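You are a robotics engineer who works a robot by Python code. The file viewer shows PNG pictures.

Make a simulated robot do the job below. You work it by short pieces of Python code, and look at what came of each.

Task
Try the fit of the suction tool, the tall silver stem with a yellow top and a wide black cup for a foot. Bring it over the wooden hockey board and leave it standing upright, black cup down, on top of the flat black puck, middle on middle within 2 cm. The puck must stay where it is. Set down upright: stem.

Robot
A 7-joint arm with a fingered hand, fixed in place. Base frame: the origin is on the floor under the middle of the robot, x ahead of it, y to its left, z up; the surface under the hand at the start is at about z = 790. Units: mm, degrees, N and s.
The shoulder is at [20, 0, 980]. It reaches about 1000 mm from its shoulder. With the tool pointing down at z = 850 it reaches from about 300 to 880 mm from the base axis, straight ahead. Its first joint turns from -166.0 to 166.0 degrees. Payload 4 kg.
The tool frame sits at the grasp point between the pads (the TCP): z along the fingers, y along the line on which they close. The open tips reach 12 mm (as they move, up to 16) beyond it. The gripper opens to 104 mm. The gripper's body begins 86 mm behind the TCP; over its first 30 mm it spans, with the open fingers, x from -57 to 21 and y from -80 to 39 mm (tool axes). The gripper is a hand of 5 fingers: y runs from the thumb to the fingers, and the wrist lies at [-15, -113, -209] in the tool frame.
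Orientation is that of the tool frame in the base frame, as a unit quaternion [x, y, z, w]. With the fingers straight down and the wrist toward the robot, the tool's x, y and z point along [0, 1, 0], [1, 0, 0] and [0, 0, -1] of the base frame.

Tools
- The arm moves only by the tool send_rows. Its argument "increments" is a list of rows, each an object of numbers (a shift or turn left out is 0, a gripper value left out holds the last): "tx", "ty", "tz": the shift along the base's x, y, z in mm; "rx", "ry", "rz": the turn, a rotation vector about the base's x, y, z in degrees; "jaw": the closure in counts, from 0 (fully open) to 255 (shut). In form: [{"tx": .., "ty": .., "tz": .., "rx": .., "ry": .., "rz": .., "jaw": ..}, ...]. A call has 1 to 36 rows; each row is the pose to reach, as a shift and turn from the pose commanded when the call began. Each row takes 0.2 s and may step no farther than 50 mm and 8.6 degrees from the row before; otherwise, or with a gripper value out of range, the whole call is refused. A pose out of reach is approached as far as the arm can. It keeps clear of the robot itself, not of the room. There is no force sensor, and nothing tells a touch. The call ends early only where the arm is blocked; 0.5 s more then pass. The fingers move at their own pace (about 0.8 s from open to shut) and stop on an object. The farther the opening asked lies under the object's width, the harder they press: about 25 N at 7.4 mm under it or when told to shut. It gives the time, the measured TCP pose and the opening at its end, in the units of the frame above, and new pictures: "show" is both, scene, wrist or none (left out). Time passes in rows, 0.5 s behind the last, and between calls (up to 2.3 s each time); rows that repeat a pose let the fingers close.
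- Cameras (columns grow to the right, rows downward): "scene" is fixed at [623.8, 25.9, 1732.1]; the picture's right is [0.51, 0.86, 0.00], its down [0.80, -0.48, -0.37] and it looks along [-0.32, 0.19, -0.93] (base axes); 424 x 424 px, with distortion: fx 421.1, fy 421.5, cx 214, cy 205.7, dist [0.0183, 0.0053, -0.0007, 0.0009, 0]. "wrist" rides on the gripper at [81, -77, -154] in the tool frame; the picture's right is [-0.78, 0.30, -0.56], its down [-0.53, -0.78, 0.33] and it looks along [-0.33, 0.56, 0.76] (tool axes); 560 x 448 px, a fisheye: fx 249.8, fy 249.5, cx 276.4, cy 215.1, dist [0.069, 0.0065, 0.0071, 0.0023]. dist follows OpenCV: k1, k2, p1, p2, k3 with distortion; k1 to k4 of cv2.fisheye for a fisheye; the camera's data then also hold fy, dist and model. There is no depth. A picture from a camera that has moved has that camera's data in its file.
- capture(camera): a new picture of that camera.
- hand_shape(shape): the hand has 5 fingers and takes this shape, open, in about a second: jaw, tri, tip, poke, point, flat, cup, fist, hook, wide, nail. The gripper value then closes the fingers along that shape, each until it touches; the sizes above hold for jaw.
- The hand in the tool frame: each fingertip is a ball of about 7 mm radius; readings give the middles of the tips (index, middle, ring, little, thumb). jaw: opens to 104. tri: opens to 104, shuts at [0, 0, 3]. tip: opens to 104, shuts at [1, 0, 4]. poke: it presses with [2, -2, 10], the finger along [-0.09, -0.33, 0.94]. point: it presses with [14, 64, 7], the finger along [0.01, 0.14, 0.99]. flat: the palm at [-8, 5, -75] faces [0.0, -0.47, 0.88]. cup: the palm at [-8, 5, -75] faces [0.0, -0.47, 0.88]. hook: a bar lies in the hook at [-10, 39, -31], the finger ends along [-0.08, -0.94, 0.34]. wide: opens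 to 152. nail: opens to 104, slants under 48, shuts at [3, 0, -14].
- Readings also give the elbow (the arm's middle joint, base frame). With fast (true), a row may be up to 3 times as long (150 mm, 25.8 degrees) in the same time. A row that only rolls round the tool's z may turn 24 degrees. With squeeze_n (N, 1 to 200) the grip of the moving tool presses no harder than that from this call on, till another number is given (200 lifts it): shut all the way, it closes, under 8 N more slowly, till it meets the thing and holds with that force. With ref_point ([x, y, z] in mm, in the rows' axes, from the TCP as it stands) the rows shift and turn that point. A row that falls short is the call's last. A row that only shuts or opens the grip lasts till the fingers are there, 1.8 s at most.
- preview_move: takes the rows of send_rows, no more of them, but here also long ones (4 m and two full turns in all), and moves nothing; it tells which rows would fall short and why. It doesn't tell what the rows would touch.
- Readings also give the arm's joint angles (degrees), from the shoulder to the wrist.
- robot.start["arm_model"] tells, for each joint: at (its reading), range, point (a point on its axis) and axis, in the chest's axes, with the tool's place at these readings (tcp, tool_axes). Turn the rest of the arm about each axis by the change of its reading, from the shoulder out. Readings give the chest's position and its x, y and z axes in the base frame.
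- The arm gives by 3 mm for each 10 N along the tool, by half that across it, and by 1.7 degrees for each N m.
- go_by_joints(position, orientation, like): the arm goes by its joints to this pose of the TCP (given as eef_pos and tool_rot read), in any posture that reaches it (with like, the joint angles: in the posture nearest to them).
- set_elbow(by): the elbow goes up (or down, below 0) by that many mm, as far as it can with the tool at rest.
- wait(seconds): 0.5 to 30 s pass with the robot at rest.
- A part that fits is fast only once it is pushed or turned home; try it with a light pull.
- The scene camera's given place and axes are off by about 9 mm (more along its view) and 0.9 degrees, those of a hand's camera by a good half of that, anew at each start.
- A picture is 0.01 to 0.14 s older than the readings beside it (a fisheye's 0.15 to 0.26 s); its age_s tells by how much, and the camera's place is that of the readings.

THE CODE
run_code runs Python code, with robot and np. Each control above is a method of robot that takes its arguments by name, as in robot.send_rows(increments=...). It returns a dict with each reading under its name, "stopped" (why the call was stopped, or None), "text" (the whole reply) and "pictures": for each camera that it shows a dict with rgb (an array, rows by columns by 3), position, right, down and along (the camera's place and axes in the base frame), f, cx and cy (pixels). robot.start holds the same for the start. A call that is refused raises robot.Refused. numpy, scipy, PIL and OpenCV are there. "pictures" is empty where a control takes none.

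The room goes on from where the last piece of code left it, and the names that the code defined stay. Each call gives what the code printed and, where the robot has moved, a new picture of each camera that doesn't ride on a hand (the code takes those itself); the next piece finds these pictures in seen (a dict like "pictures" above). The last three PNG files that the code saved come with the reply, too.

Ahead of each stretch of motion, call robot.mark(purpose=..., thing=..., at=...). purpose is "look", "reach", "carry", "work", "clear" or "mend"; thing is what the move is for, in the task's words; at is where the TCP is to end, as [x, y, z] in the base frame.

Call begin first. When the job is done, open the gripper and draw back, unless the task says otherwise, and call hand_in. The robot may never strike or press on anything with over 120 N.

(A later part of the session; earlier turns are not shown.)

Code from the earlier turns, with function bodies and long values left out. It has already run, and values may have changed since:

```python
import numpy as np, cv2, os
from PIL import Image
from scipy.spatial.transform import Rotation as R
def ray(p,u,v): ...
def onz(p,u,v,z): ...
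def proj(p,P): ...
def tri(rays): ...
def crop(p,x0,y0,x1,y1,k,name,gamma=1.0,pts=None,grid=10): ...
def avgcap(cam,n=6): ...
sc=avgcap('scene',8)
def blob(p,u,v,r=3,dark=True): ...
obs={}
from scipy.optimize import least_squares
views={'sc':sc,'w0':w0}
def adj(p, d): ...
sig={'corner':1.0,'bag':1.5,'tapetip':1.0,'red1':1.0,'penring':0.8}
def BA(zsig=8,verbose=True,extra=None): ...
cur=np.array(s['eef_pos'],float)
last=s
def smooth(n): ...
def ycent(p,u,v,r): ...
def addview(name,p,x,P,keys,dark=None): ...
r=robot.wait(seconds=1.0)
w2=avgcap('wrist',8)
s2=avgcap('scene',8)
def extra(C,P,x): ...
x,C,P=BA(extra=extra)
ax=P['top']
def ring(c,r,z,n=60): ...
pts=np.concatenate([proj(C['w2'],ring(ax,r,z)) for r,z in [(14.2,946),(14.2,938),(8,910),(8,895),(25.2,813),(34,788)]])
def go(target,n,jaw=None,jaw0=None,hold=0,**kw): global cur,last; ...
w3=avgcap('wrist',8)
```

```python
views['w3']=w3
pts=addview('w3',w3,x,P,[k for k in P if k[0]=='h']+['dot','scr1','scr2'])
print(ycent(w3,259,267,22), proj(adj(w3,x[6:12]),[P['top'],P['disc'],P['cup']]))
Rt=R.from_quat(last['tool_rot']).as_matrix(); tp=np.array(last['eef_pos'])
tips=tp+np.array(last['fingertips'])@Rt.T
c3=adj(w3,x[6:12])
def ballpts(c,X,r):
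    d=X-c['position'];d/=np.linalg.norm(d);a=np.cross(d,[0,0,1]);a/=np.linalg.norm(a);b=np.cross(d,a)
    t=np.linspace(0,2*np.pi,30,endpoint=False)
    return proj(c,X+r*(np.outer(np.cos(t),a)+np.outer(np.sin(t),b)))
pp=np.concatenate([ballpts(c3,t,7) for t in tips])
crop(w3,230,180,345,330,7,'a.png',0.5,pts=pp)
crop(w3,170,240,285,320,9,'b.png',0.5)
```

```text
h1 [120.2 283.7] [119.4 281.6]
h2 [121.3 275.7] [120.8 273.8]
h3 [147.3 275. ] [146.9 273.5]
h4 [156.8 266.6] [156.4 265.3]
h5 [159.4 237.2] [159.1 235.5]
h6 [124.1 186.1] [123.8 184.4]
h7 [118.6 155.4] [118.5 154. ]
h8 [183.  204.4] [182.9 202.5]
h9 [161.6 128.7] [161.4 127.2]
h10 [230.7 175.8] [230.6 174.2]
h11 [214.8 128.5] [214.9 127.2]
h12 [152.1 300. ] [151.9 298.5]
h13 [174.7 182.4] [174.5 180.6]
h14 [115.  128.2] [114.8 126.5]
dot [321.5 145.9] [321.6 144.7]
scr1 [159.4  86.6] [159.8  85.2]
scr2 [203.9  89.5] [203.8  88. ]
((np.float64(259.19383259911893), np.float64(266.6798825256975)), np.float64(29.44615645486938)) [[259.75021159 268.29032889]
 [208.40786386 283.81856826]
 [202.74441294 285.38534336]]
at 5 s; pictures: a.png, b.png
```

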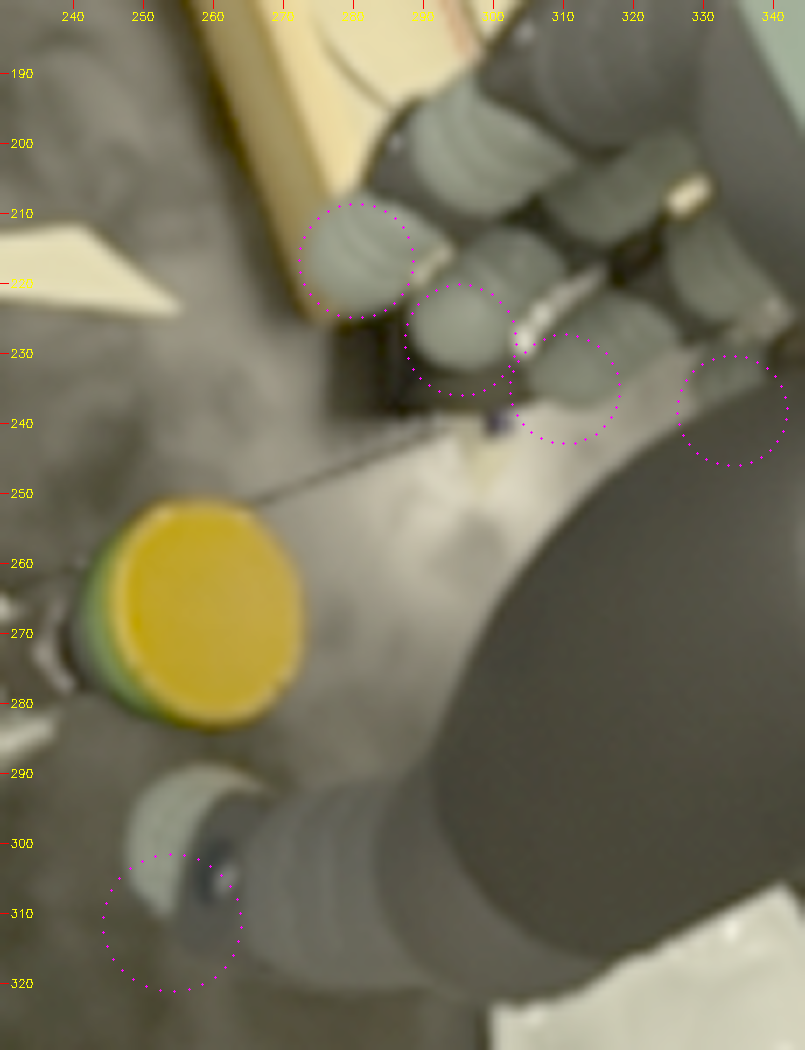

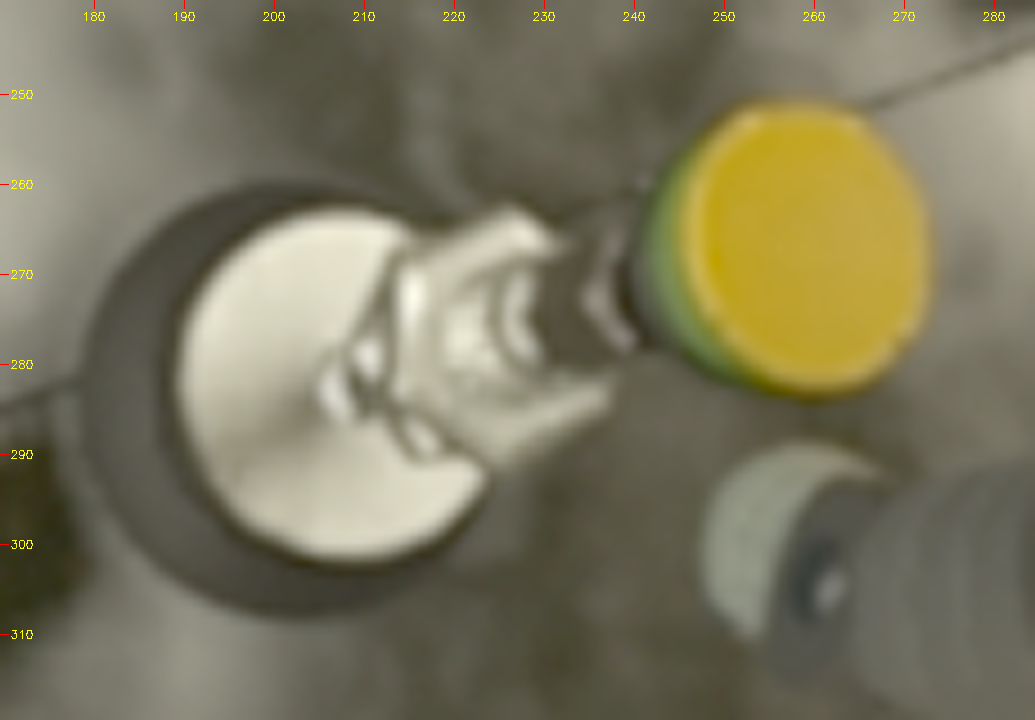

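```python
Rt2=R.from_quat(r['tool_rot']).as_matrix(); tips2=np.array(r['eef_pos'])+np.array(r['fingertips'])@Rt2.T
pp=np.concatenate([ballpts(C['w2'],t,7) for t in tips2])
crop(w2,225,170,345,350,6,'a.png',0.5,pts=pp)
obs['top']['w3']=(259.3,266.7); obs['disc']['w3']=(208.0,282.2); obs['cup']['w3']=(202.3,283.8)
x,C,P=BA(extra=extra,verbose=False)
print(x[:13].round(2),x[13:31].reshape(-1,6).round(2))
for k in ('top','disc','cup','puck','dot'): print(k,P[k].round(1),{v:np.round(proj(C[v],P[k])[0]-obs[k][v],1).tolist() for v in obs[k]})
for v in ('w0','w2','w3'): print({a:b for a,b in views[v].items() if a in('position','right','down','along')})
```

```text
[ 3.7900e+00 -9.9000e-01  6.0200e+00  6.1000e-01 -4.0000e-02 -8.1000e-01
  1.5800e+00  5.7000e-01 -1.1300e+00 -2.4000e-01  8.0000e-02  3.0000e-01
  7.8536e+02] [[-0.26 -0.15 -0.31  0.05 -0.03  0.02]
 [ 0.23 -0.38  0.08  0.03  0.05  0.06]
 [ 0.11  0.6   0.21 -0.1  -0.01 -0.06]]
top [286.4 335.3 945.8] {'sc': [-0.2, 0.1], 'w2': [-0.1, -0.1], 'w3': [0.0, -0.1]}
disc [286.8 335.5 812.7] {'sc': [-0.0, -0.1], 'w2': [-0.0, 0.1], 'w3': [0.0, 0.1]}
cup [287.  335.6 788.4] {'sc': [-0.0, -0.4], 'w2': [0.1, 0.4], 'w3': [0.1, 0.1]}
puck [694.4 146.3 794. ] {'sc': [0.1, -0.0], 'w2': [0.0, 0.1]}
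dot [711.7 219.  789.7] {'sc': [0.2, -0.0], 'w0': [0.2, 0.1], 'w2': [-0.0, 0.0], 'w3': [-0.0, 0.1]}
{'position': array([  98.2,  481.2, 1200.4]), 'right': array([ 0.2948, -0.777 ,  0.5562]), 'down': array([-0.7775, -0.5334, -0.333 ]), 'along': array([ 0.5554, -0.3343, -0.7614])}
{'position': array([ 133.3,  357.3, 1153.8]), 'right': array([ 0.2954, -0.7768,  0.5562]), 'down': array([-0.7771, -0.534 , -0.3331]), 'along': array([ 0.5557, -0.3339, -0.7614])}
{'position': array([ 209.7,  420.3, 1127.4]), 'right': array([ 0.2948, -0.7757,  0.558 ]), 'down': array([-0.7769, -0.5346, -0.3327]), 'along': array([ 0.5564, -0.3354, -0.7602])}
at 5 s; pictures: a.png
```

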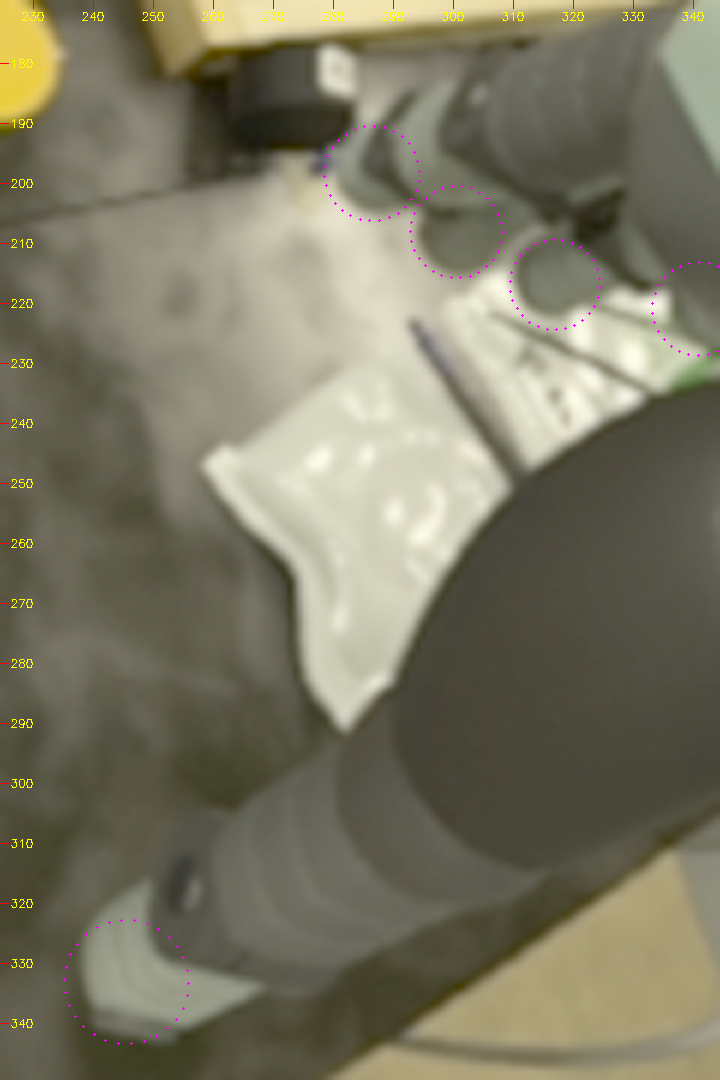

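```python
robot.mark(purpose='reach',thing='suction tool (stem)',at=[286,337.5,933])
tgt=np.array([286.4,337.8,933.5]); d=tgt-cur
rows=[dict(tx=float(d[0]*a),ty=float(d[1]*a),tz=float(d[2]*a),jaw=j) for a,j in zip(smooth(4),(90,105,120,135))]
rows+=[dict(tx=float(d[0]),ty=float(d[1]),tz=float(d[2]),jaw=j) for j in (135,160,185,255,255)]
last=robot.send_rows(increments=rows,squeeze_n=20); cur=tgt; print(last['stopped'],last['text'])
g0=last
w4=avgcap('wrist',8); s4=avgcap('scene',4)
crop(w4,170,200,350,340,6,'a.png',0.5)
crop(s4,220,130,290,210,10,'b.png',0.6)
```

```text
None time: 8.2
eef_pos: [285.8, 336.8, 934.1]
tool_rot: [0.708, 0.707, 0.0, 0.0]
grip_width: 18.8
shape: jaw
fingertips: [[6.3, 16.0, 3.5], [-10.8, 15.6, 2.2], [-26.9, 13.3, 0.1], [-43.4, 14.6, -11.7], [-0.7, -8.6, 0.0]]
joint angles: [-72.0, 6.8, -7.7, 117.8, -45.7, 47.8, 93.8]
elbow: [34.1, 44.9, 1353.7]
joints allow a turn about the tool's z of: [150.0, -30.0]
chest position: [0.7, 0.3, 981.1]
chest axes: [[1.0, 0.0, 0.0], [0.0, 1.0, 0.0], [0.0, 0.0, 1.0]]
at 8 s; pictures: scene, a.png, b.png
```

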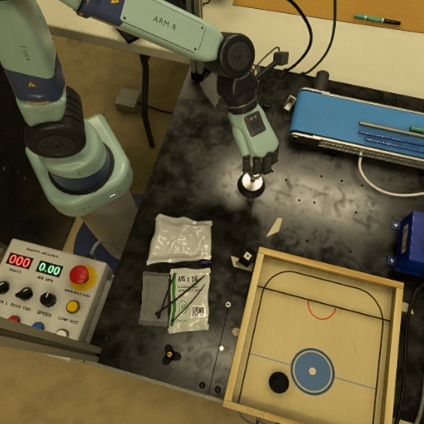

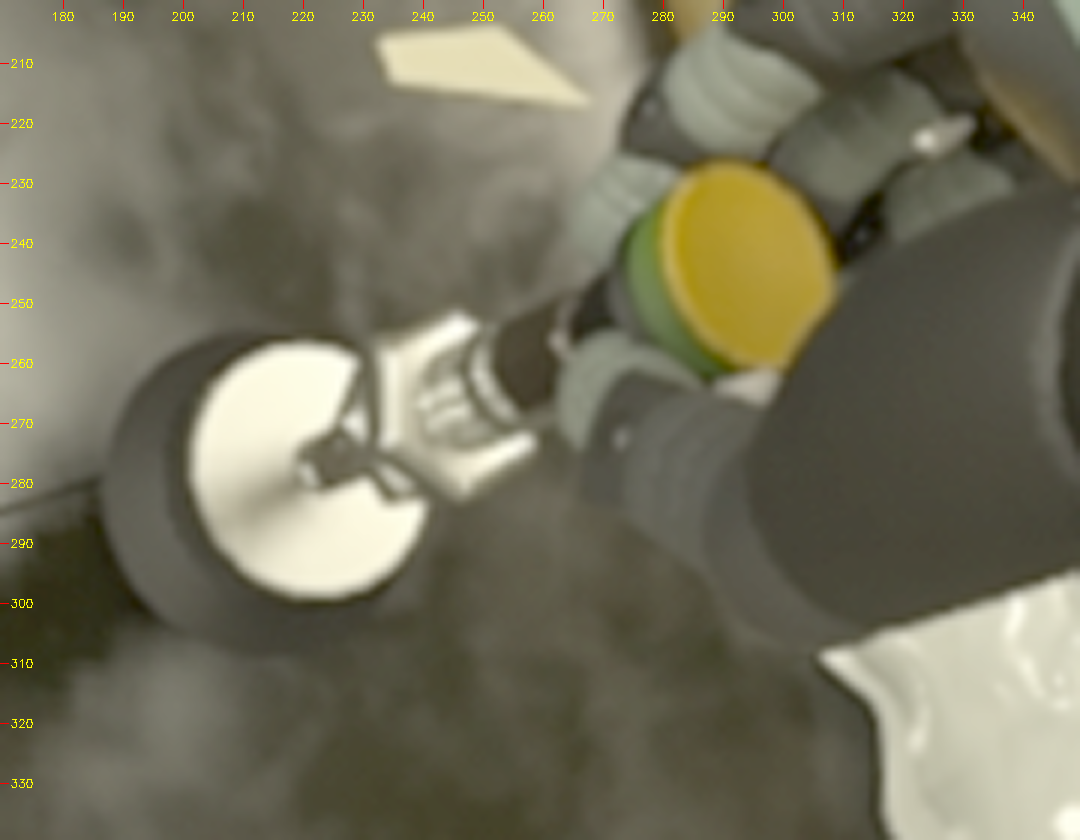

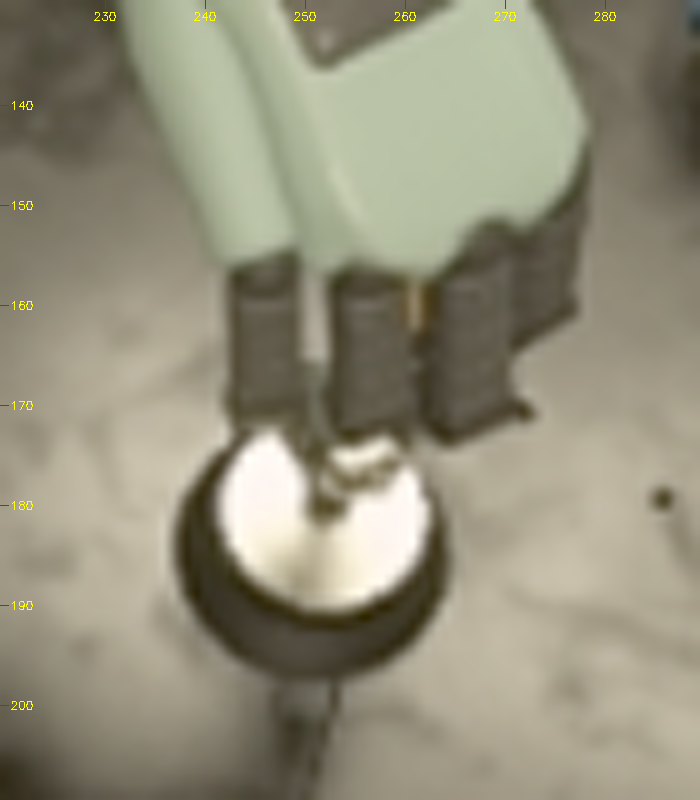

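```python
from scipy.ndimage import map_coordinates
def toolframe(rd):
    return np.array(rd['eef_pos'],float),R.from_quat(rd['tool_rot']).as_matrix()
def edgepts(p,c,feat,rmin,rmax,angs,level=None):
    out=[]
    for a in np.radians(angs):
        rr=np.arange(rmin,rmax,0.1); u=c[0]+rr*np.cos(a); v=c[1]+rr*np.sin(a)
        f=map_coordinates(feat,[v,u],order=3); g=-np.gradient(f); i=np.argmax(g)
        out.append((u[i],v[i]))
    return np.array(out)
def fitcirc(cam,pts,c0,r=None,n=(0,0,1),z=None):
    n=np.array(n,float);n/=np.linalg.norm(n)
    rays=[ray(cam,*q) for q in pts]
    def res(v):
        c=np.array([v[0],v[1],v[2] if z is None else z]); rr=r if z is None else v[2]
        return [np.linalg.norm(o+d*((c-o)@n)/(d@n)-c)-rr for o,d in rays]
    o=least_squares(res,[c0[0],c0[1],c0[2] if z is None else 20],loss='soft_l1',f_scale=0.3)
    return o.x,np.std(o.fun)
def yel(p): a=p['rgb'].astype(float); return a[...,0]-a[...,2]*0.7
def lum(p): return p['rgb'].astype(float).mean(2)
# reference radii from the view before the grip
e=edgepts(w3,(259.3,266.7),yel(w3),10,19,range(0,360,10)); rt=fitcirc(C['w3'],e,P['top'],z=P['top'][2]);print('top before',rt)
e=edgepts(w3,(208,282.2),lum(w3),14,23,range(55,280,8)); rdsc=fitcirc(C['w3'],e,P['disc'],z=P['disc'][2]);print('disc before',rdsc)
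c4=adj(w4,x[6:12])
e1=edgepts(w4,(294,244),yel(w4),10,22,list(range(100,360,10))); print('top',fitcirc(c4,e1,P['top'],r=rt[0][2]),fitcirc(c4,e1,P['top'],z=P['top'][2]))
e2=edgepts(w4,(221,277.5),lum(w4),16,25,range(30,290,8)); print('disc',fitcirc(c4,e2,P['disc'],r=rdsc[0][2]),fitcirc(c4,e2,P['disc'],z=P['disc'][2]))
pp=np.concatenate([e1,e2,proj(c4,ring(P['cup'],34,P['cup'][2])),proj(c4,ring(P['top'],14.2,P['top'][2]))])
crop(w4,170,200,350,340,6,'a.png',0.5,pts=pp)
for k in ('h1','h4','h5','h8','dot'): print(k,proj(c4,P[k])[0].round(1),np.round(blob(w4,*proj(c4,P[k])[0],r=3,dark=k!='dot'),1))
```

```text
top before (array([286.4801047 , 335.0636998 ,  13.56974906]), np.float64(0.18211063380452683))
disc before (array([287.06691054, 335.36311745,  24.51879789]), np.float64(0.17162911395156785))
top (array([301.02347932, 331.59515713, 943.18343148]), np.float64(0.2670857579463605)) (array([299.37027369, 333.14811738,  13.32146097]), np.float64(0.2625537762905333))
disc (array([288.51930761, 334.61817999, 815.15944846]), np.float64(0.21203551601110743)) (array([289.25732166, 333.85008288,  24.73946089]), np.float64(0.21392459537108302))
h1 [120.9 278.3] [119.9 279.6]
h4 [162.1 259.9] [161.6 260.7]
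h5 [165.1 227.3] [164.8 227.9]
h8 [191.  192.2] [190.4 192.7]
dot [333.  136.9] [332.9 136.7]
at 8 s; pictures: a.png
```

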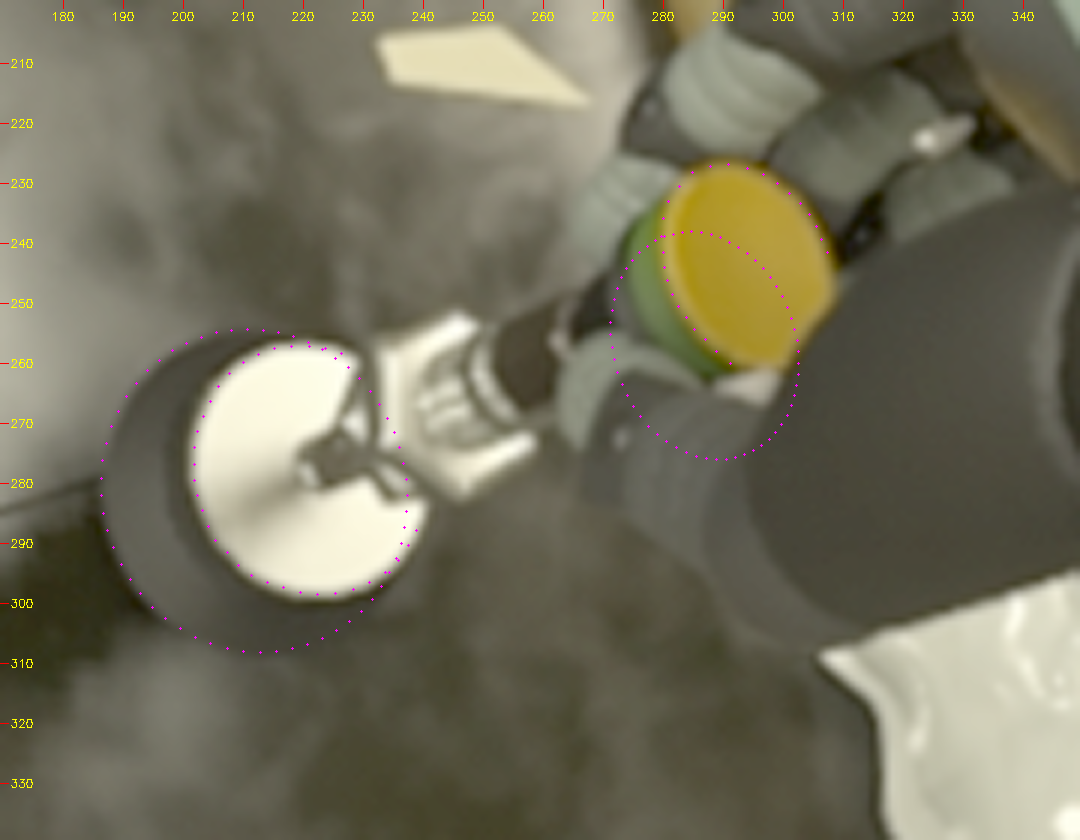

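```python
tp,Rt=toolframe(g0); tips=tp+np.array(g0['fingertips'])@Rt.T
pp=np.concatenate([ballpts(c4,t,7) for t in tips])
crop(w4,240,195,340,305,10,'a.png',0.45,pts=pp)
crop(w4,240,195,340,305,10,'b.png',0.45)
print(tips.round(1))
```

```text
[[301.8 343.1 930.6]
 [301.4 326.  931.9]
 [299.1 309.9 934. ]
 [300.3 293.4 945.8]
 [277.2 336.1 934.1]]
at 8 s; pictures: a.png, b.png
```

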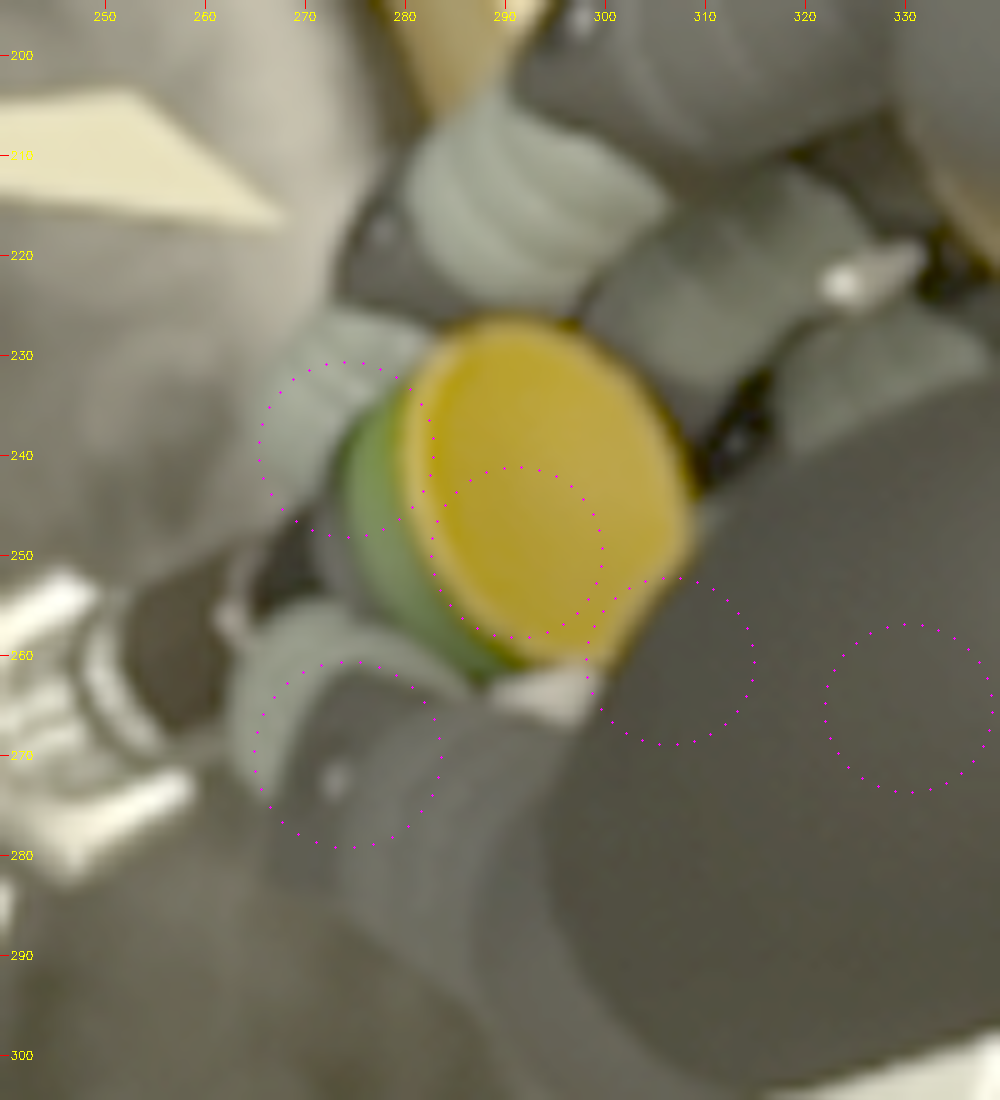

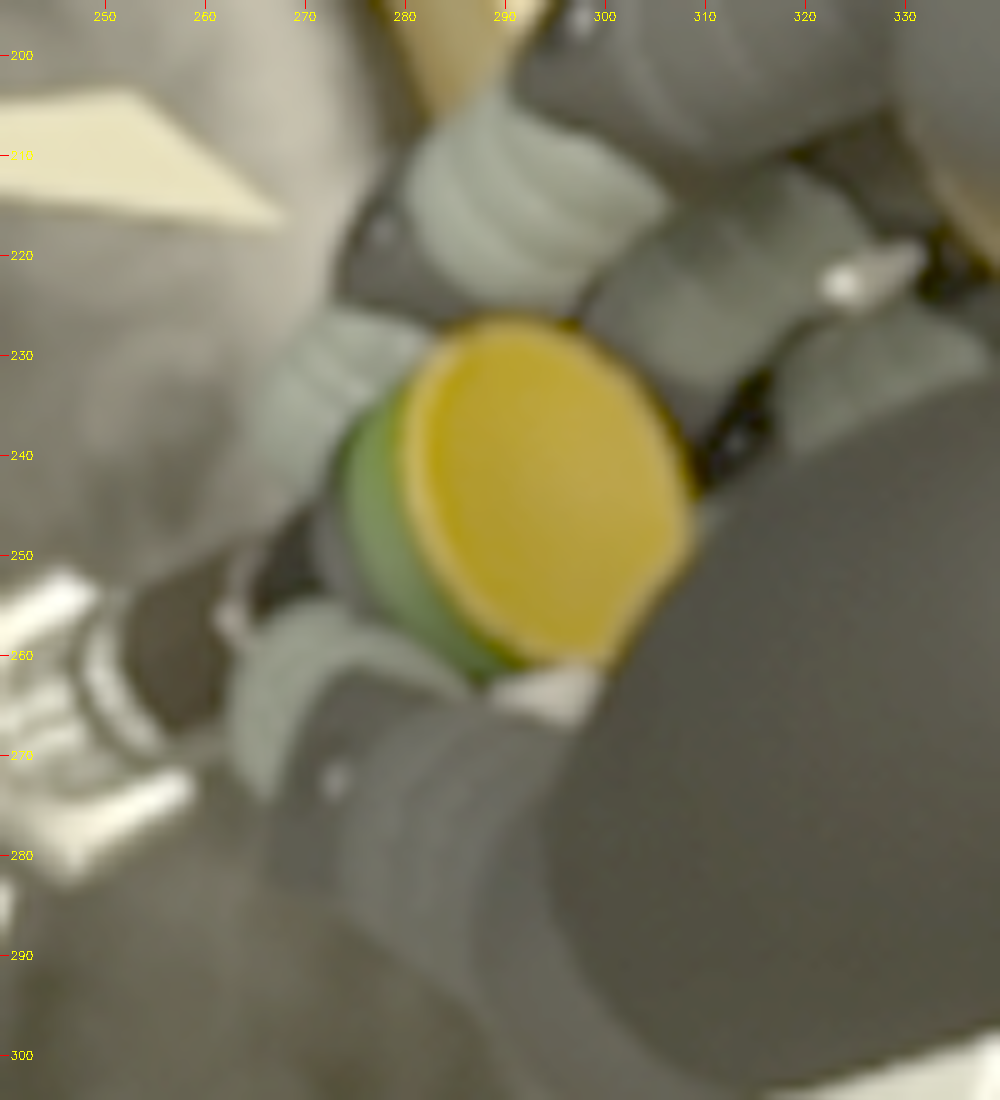

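```python
robot.mark(purpose='carry',thing='suction tool (stem)',at=[690,148,950])
path=[(0,0,4),(0,0,13),(1,0,28),(6,-3,45),(16,-8,60),(28,-13,70),(37,-17,75),(40,-18,76)]
rows=[dict(tx=a,ty=b,tz=c) for a,b,c in path]+[dict(tx=40,ty=-18,tz=76)]
last=robot.send_rows(increments=rows); cur=cur+np.array([40,-18,76.]); print(last['stopped'],last['text'])
g1=last
w5=avgcap('wrist',8); s5=avgcap('scene',4)
crop(w5,170,200,350,340,6,'a.png',0.5)
crop(s5,220,130,310,220,10,'b.png',0.6)
```

```text
None time: 10.2
eef_pos: [325.2, 321.3, 1008.6]
tool_rot: [0.708, 0.707, -0.001, 0.0]
grip_width: 15.9
shape: jaw
fingertips: [[5.7, 16.0, 4.3], [-11.2, 15.2, 3.0], [-27.0, 12.1, -0.2], [-43.8, 13.9, -12.3], [0.5, -7.6, 0.6]]
joint angles: [-67.3, 1.2, -9.6, 110.6, -39.0, 53.4, 77.5]
elbow: [23.8, 5.5, 1362.3]
joints allow a turn about the tool's z of: [140.0, -40.0]
chest position: [0.7, 0.3, 981.1]
chest axes: [[1.0, 0.0, 0.0], [0.0, 1.0, 0.0], [0.0, 0.0, 1.0]]
at 10 s; pictures: scene, a.png, b.png
```

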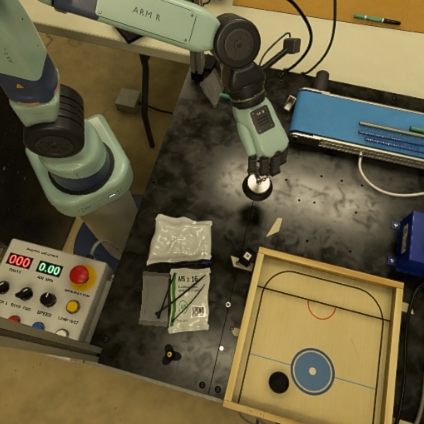

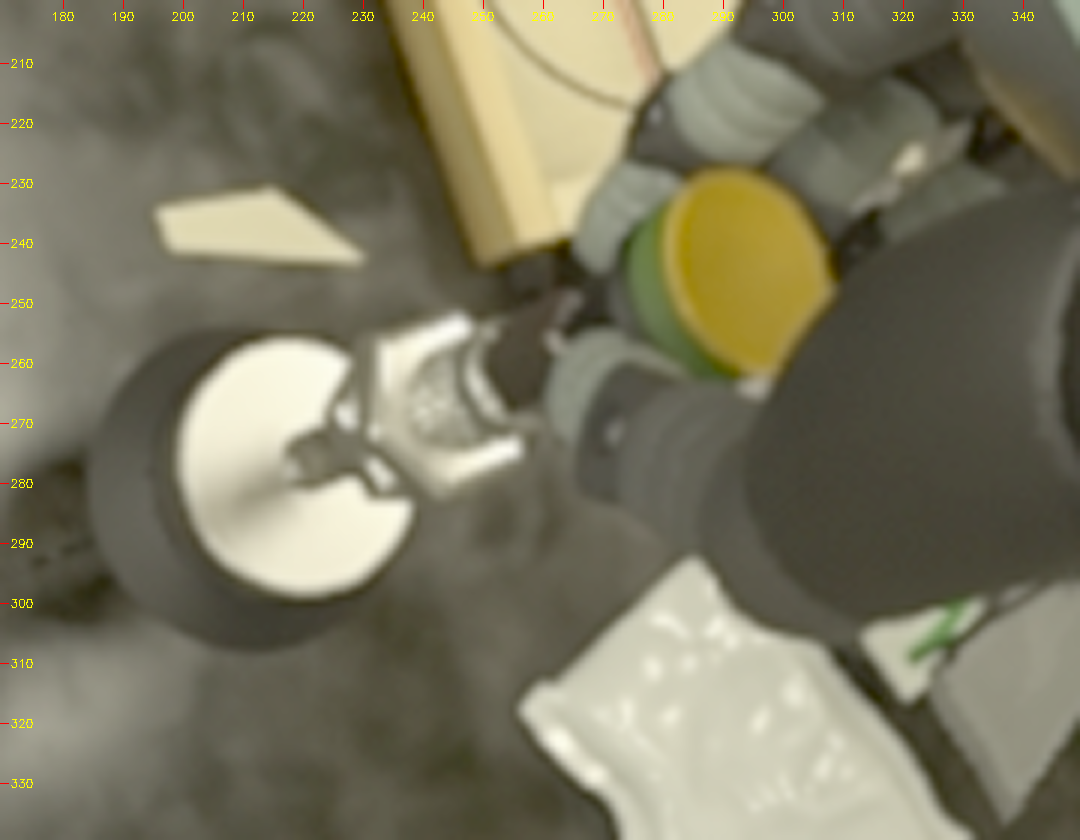

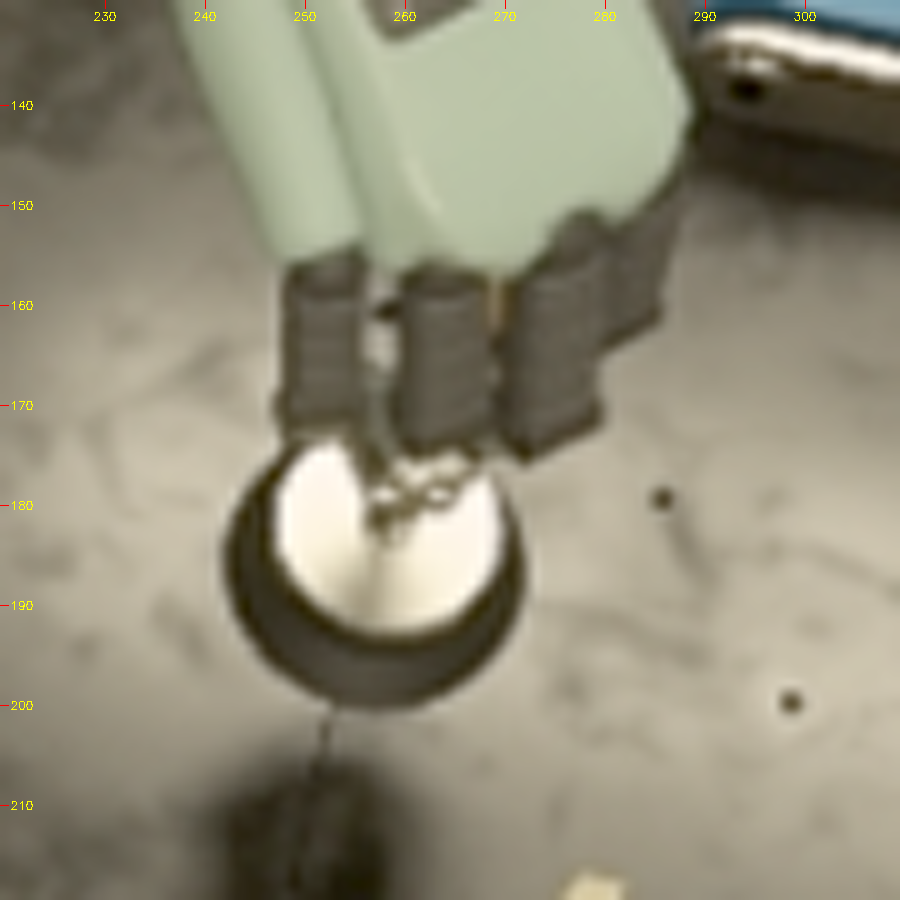

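```python
def circres(cam,pts,c,n,r):
    out=[]
    for q in pts:
        o,d=ray(cam,*q); out.append(np.linalg.norm(o+d*((c-o)@n)/(d@n)-c)-r)
    return np.array(out)
# reference: the scene's disc edge with the stem at rest on the table
es=edgepts(s2,(251.5,180.2),lum(s2),7,13,range(-20,205,10)); ref_s=fitcirc(C['sc'],es,P['disc'],z=P['disc'][2]); print('scene ref',ref_s)
LT=P['top'][2]-P['disc'][2]; LB=P['disc'][2]-x[12]; print(LT,LB)
def pose(wv,cw,ctop,cdisc,sv=None,cs=None,guess=None,angs_top=range(100,360,10),angs_disc=range(30,290,8),angs_s=range(-20,205,10)):
    e1=edgepts(wv,ctop,yel(wv),10,22,angs_top); e2=edgepts(wv,cdisc,lum(wv),16,25,angs_disc)
    e3=edgepts(sv,cs,lum(sv),7,15,angs_s) if sv is not None else None
    def un(v):
        n=np.array([v[3],v[4],1.]);n/=np.linalg.norm(n);return v[:3],n
    def res(v):
        c,n=un(v)
        r=[circres(cw,e1,c+LT*n,n,rt[0][2])/0.25,circres(cw,e2,c,n,rdsc[0][2])/0.25]
        if e3 is not None: r.append(circres(C['sc'],e3,c,n,ref_s[0][2])/0.6)
        return np.concatenate(r)
    o=least_squares(res,list(guess)+[0,0],loss='soft_l1',x_scale=[1,1,1,.01,.01])
    c,n=un(o.x); print('disc',c.round(1),'top',(c+LT*n).round(1),'bottom',(c-LB*n).round(1),'lean x,y deg',np.degrees(np.arctan(o.x[3:])).round(2),'rms',np.std(o.fun).round(2))
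    return c,n
c5=adj(w5,x[6:12])
pose(w5,c5,(294,245),(219,277.5),guess=(328,320,890))
cd,nd=pose(w5,c5,(294,245),(219,277.5),s5,(258.3,182),guess=(328,320,890))
pose(w4,c4,(294,244),(221,277.5),s4,(252,180.3),guess=(288,335,815))
pose(w3,C['w3'],(259.3,266.7),(208,282.2),s2,(251.5,180.2),guess=(288,335,815),angs_top=range(0,360,10),angs_disc=range(55,280,8))
for k in ('h1','h4','h5','h8','dot'): print(k,proj(c5,P[k])[0].round(1),np.round(blob(w5,*proj(c5,P[k])[0],r=3,dark=k!='dot'),1))
Image.fromarray(w5['rgb']).resize((1120,896),Image.LANCZOS).save('a.png')
```

```text
scene ref (array([287.47358451, 335.18565509,  24.52020374]), np.float64(0.29795309962523064))
133.11110335700835 27.29239927634262
disc [327.  319.1 892. ] top [ 336.   315.7 1024.8] bottom [325.2 319.8 864.8] lean x,y deg [ 3.88 -1.47] rms 1.01
disc [327.1 319.2 892. ] top [ 336.   315.7 1024.8] bottom [325.2 319.9 864.8] lean x,y deg [ 3.86 -1.5 ] rms 1.07
disc [288.5 334.8 815.2] top [297.9 334.2 948. ] bottom [286.6 334.9 788. ] lean x,y deg [ 4.03 -0.24] rms 0.99
disc [287.2 335.3 812.2] top [286.7 334.9 945.3] bottom [287.3 335.4 784.9] lean x,y deg [-0.23 -0.18] rms 0.67
h1 [ 94.5 303.1] [ 95.1 302.9]
h4 [129.4 286.7] [130.7 285.7]
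h5 [132.1 258. ] [133.6 257.2]
h8 [155.8 224.9] [156.9 224.3]
dot [303.9 157.5] [304.4 157.3]
at 10 s; pictures: a.png
```

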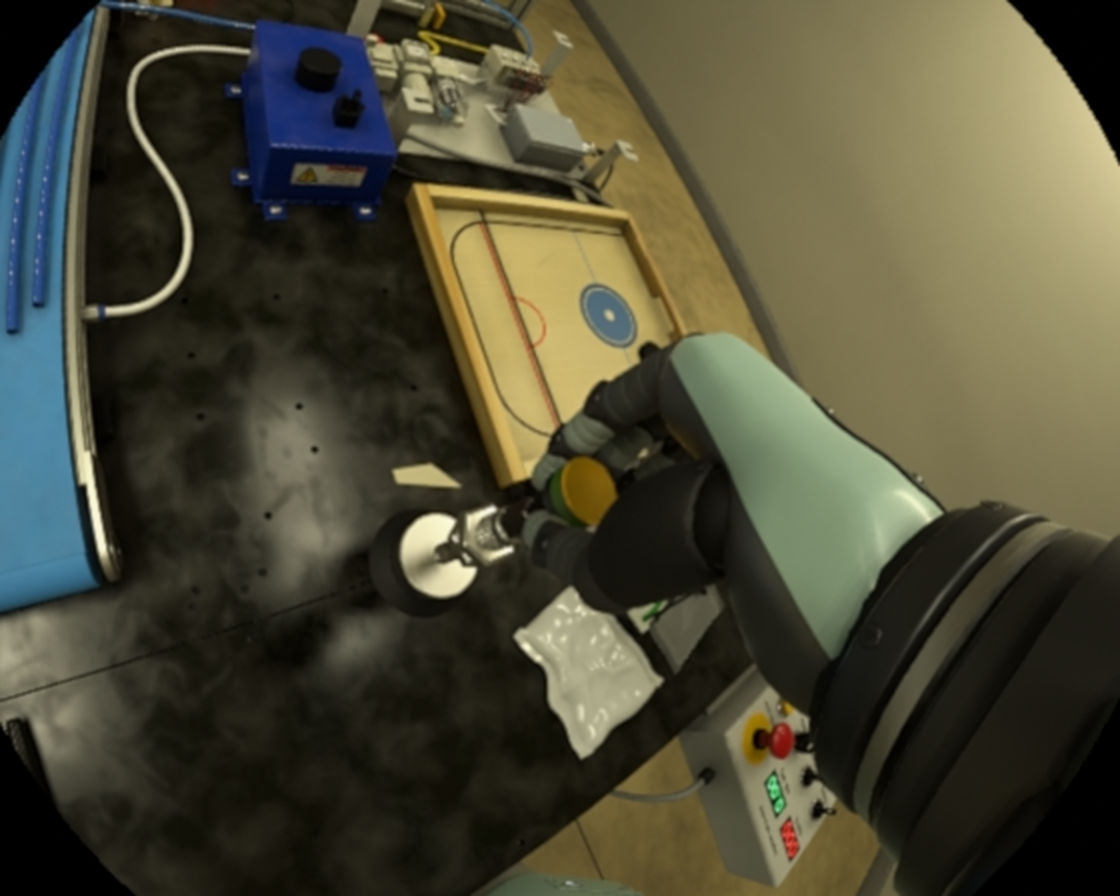

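```python
tp,Rt=toolframe(g1)
rv=np.array([-1.2,-3.9,0.]); Rc=R.from_rotvec(np.radians(rv)).as_matrix()
off=Rc@np.array([0,-1.4,-145.]); print(off)
def camat(tcp,Rc):
    q=dict(c5); q['position']=tcp+Rc@(c5['position']-tp)
    for k in('right','down','along'): q[k]=Rc@c5[k]
    return q
im=cv2.resize(w5['rgb'],None,fx=2,fy=2)
for col,b in [((255,0,0),(640,150,848)),((0,255,0),(630,140,848)),((0,255,255),(620,160,848)),((255,0,255),(694,146,808))]:
    cam=camat(np.array(b)-off,Rc)
    for u,v in np.concatenate([proj(cam,ring(P['puck'],21,798)),proj(cam,ring(P['dot'],7,790,12))]): cv2.circle(im,(int(u*2+1),int(v*2+1)),1,col,-1)
Image.fromarray(im).save('a.png')
T=np.array([630,142,848.])-off; d=T-cur
print(T,robot.preview_move(increments=[dict(tx=d[0],ty=d[1],tz=d[2],rx=rv[0],ry=rv[1]),dict(tx=d[0]+64,ty=d[1]+4,tz=d[2]-50,rx=rv[0],ry=rv[1])])['text'])
```

```text
[   9.86049843   -4.43399952 -144.60314733]
[620.13950157 146.43399952 992.60314733] every row is in reach
fingertips at the last pose, as now bent (base frame): [[699.0, 156.0, 939.0], [698.0, 139.0, 941.0], [695.0, 123.0, 944.0], [696.0, 108.0, 956.0], [675.0, 151.0, 941.0]]
at 10 s; pictures: scene, a.png
```

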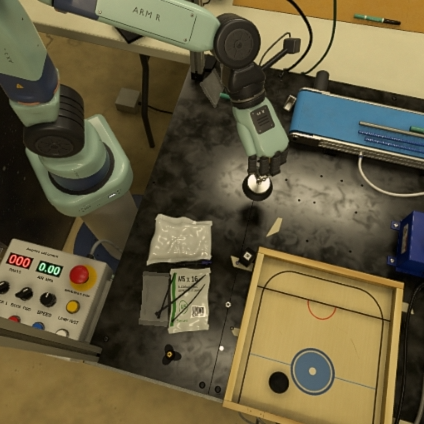

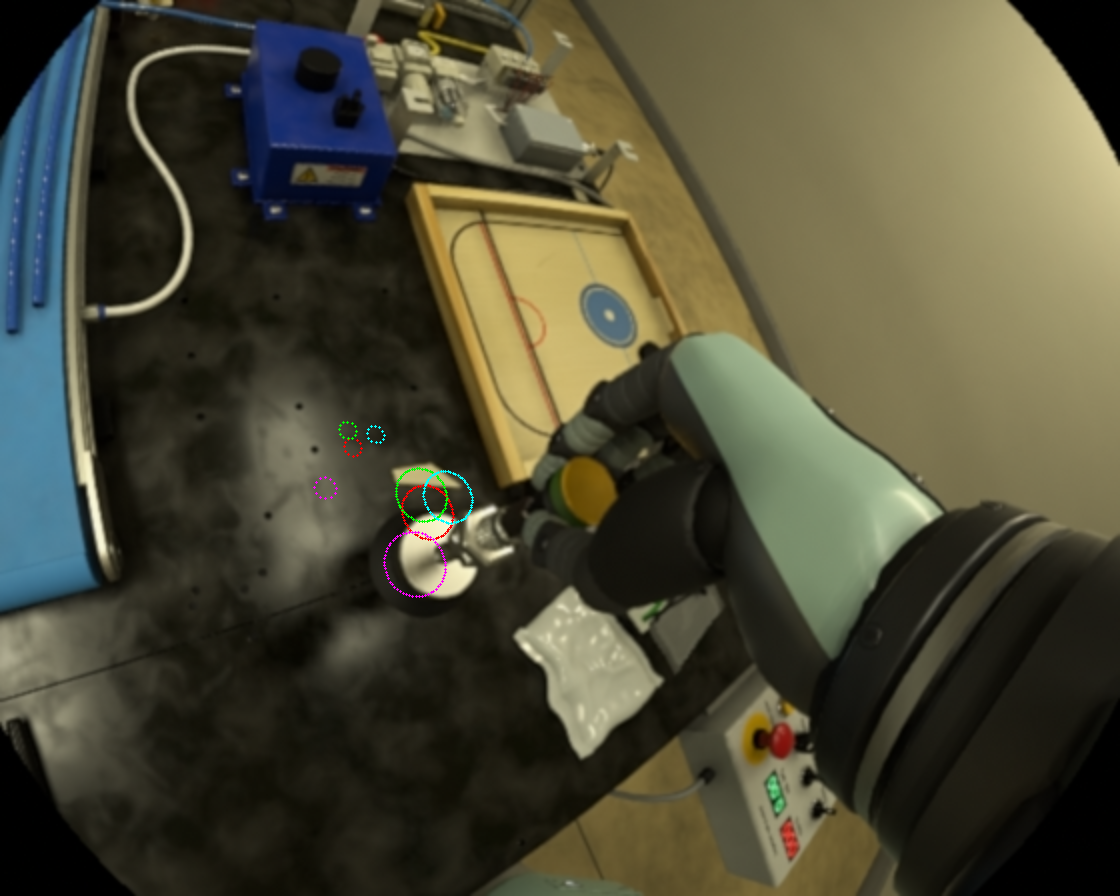

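```python
robot.mark(purpose='carry',thing='suction tool (stem)',at=[684,151,943])
T=np.array([612,153,851.])-off; d=T-cur
rows=[dict(tx=float(d[0]*a),ty=float(d[1]*a),tz=float(d[2]*a*a),rx=float(rv[0]*a),ry=float(rv[1]*a)) for a in list(smooth(15))+[1,1]]
last=robot.send_rows(increments=rows); cur=T; print(last['stopped'],last['text'])
g2=last
w6=avgcap('wrist',8); s6=avgcap('scene',4)
Image.fromarray(w6['rgb']).resize((1120,896),Image.LANCZOS).save('a.png')
crop(w6,150,190,330,330,6,'b.png',0.5)
```

```text
None time: 13.7
eef_pos: [601.1, 157.5, 996.2]
tool_rot: [0.706, 0.708, 0.016, 0.031]
grip_width: 15.2
shape: jaw
fingertips: [[4.8, 14.6, 3.3], [-11.2, 15.2, 3.0], [-27.0, 12.1, -0.2], [-43.8, 13.9, -12.3], [-0.1, -8.0, 1.7]]
joint angles: [-34.2, 20.0, -20.7, 92.9, -10.1, 29.5, 23.6]
elbow: [128.2, 71.0, 1340.5]
joints allow a turn about the tool's z of: [120.0, -150.0]
chest position: [0.7, 0.3, 981.1]
chest axes: [[1.0, 0.0, 0.0], [0.0, 1.0, 0.0], [0.0, 0.0, 1.0]]
at 14 s; pictures: scene, a.png, b.png
```

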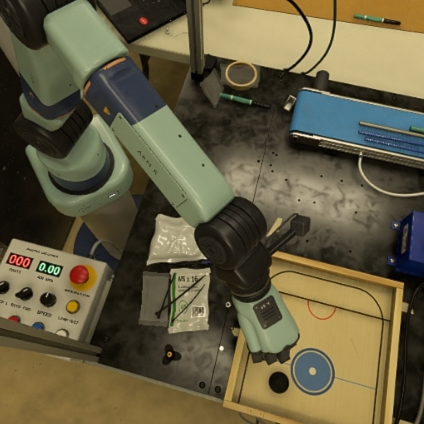

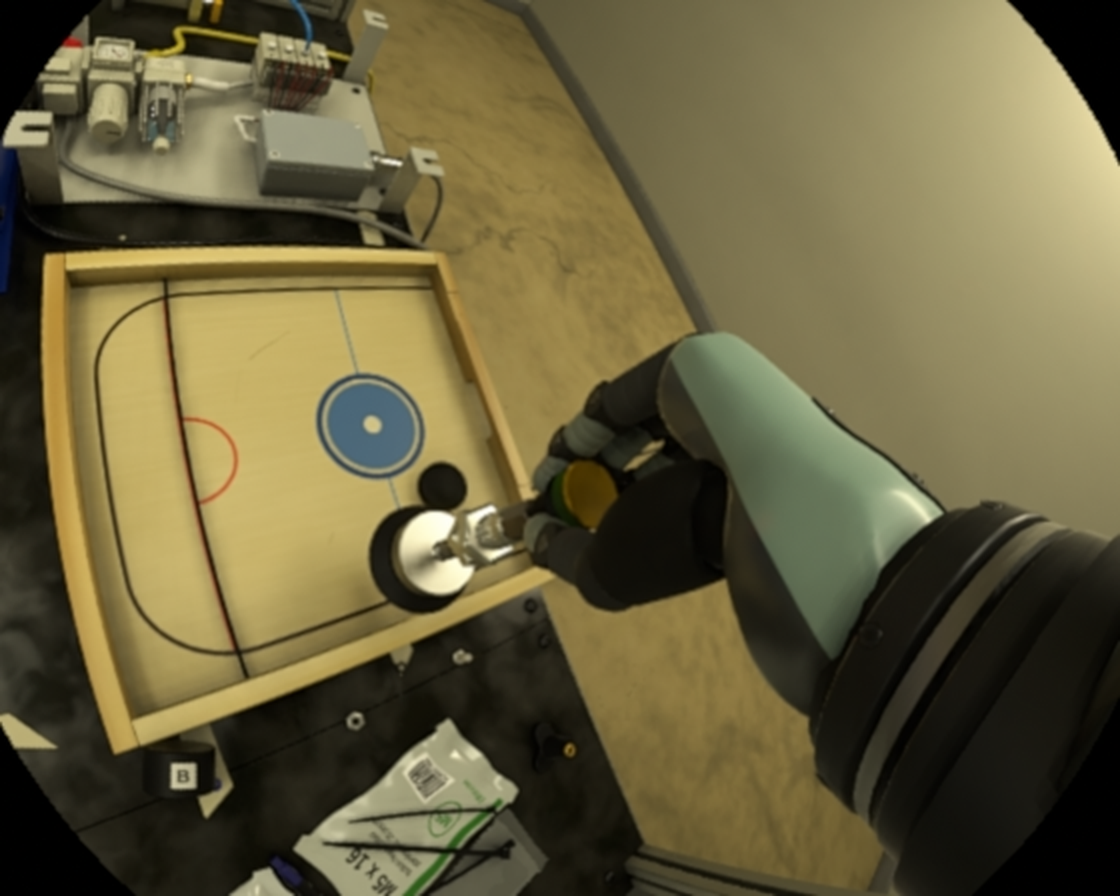

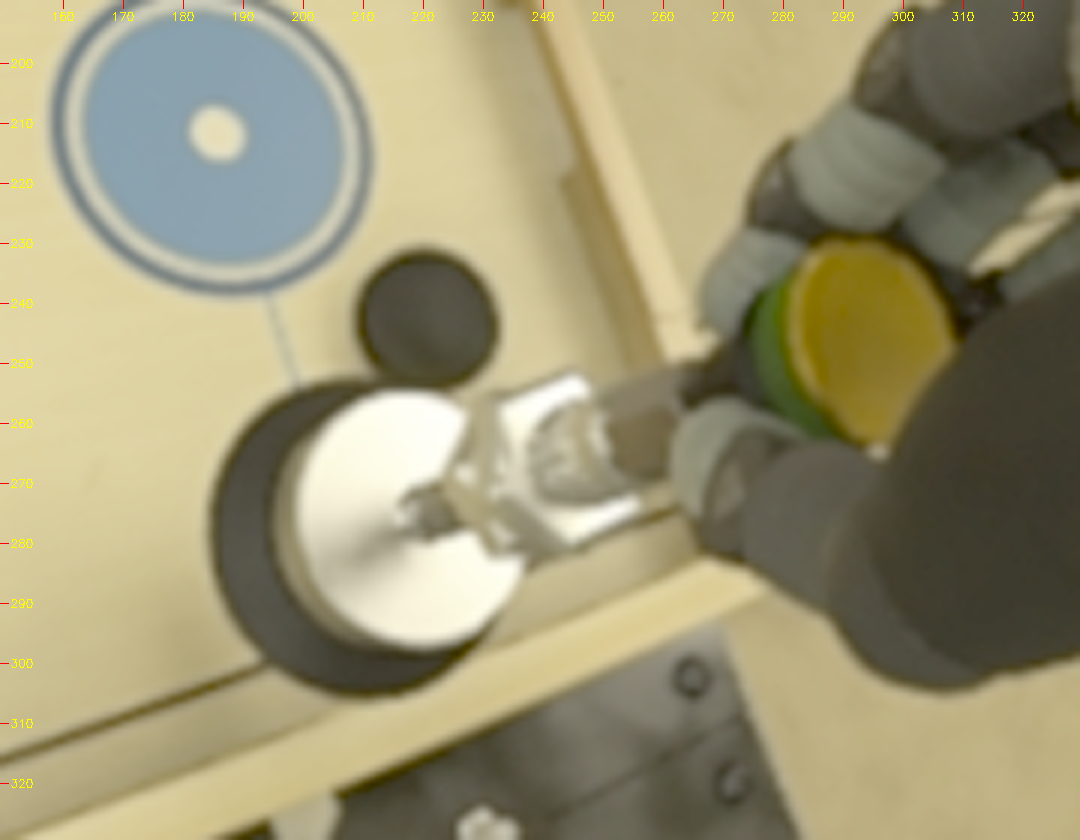

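```python
views['w6']=w6; c6=adj(w6,x[6:12])
print(proj(c6,[P['dot'],P['puck'],P['corner'],P['tapetip'],P['red1']]).round(1))
crop(w6,10,110,290,400,4,'a.png',0.8)
crop(sc,200,235,424,424,5,'b.png',0.8)
crop(w6,200,222,242,264,22,'c.png',0.45)
```

```text
[[186.6 209.8]
 [221.1 241.3]
 [ 22.6 123.3]
 [ 27.7 369.7]
 [ 99.3 249.2]]
at 14 s; pictures: a.png, b.png, c.png
```

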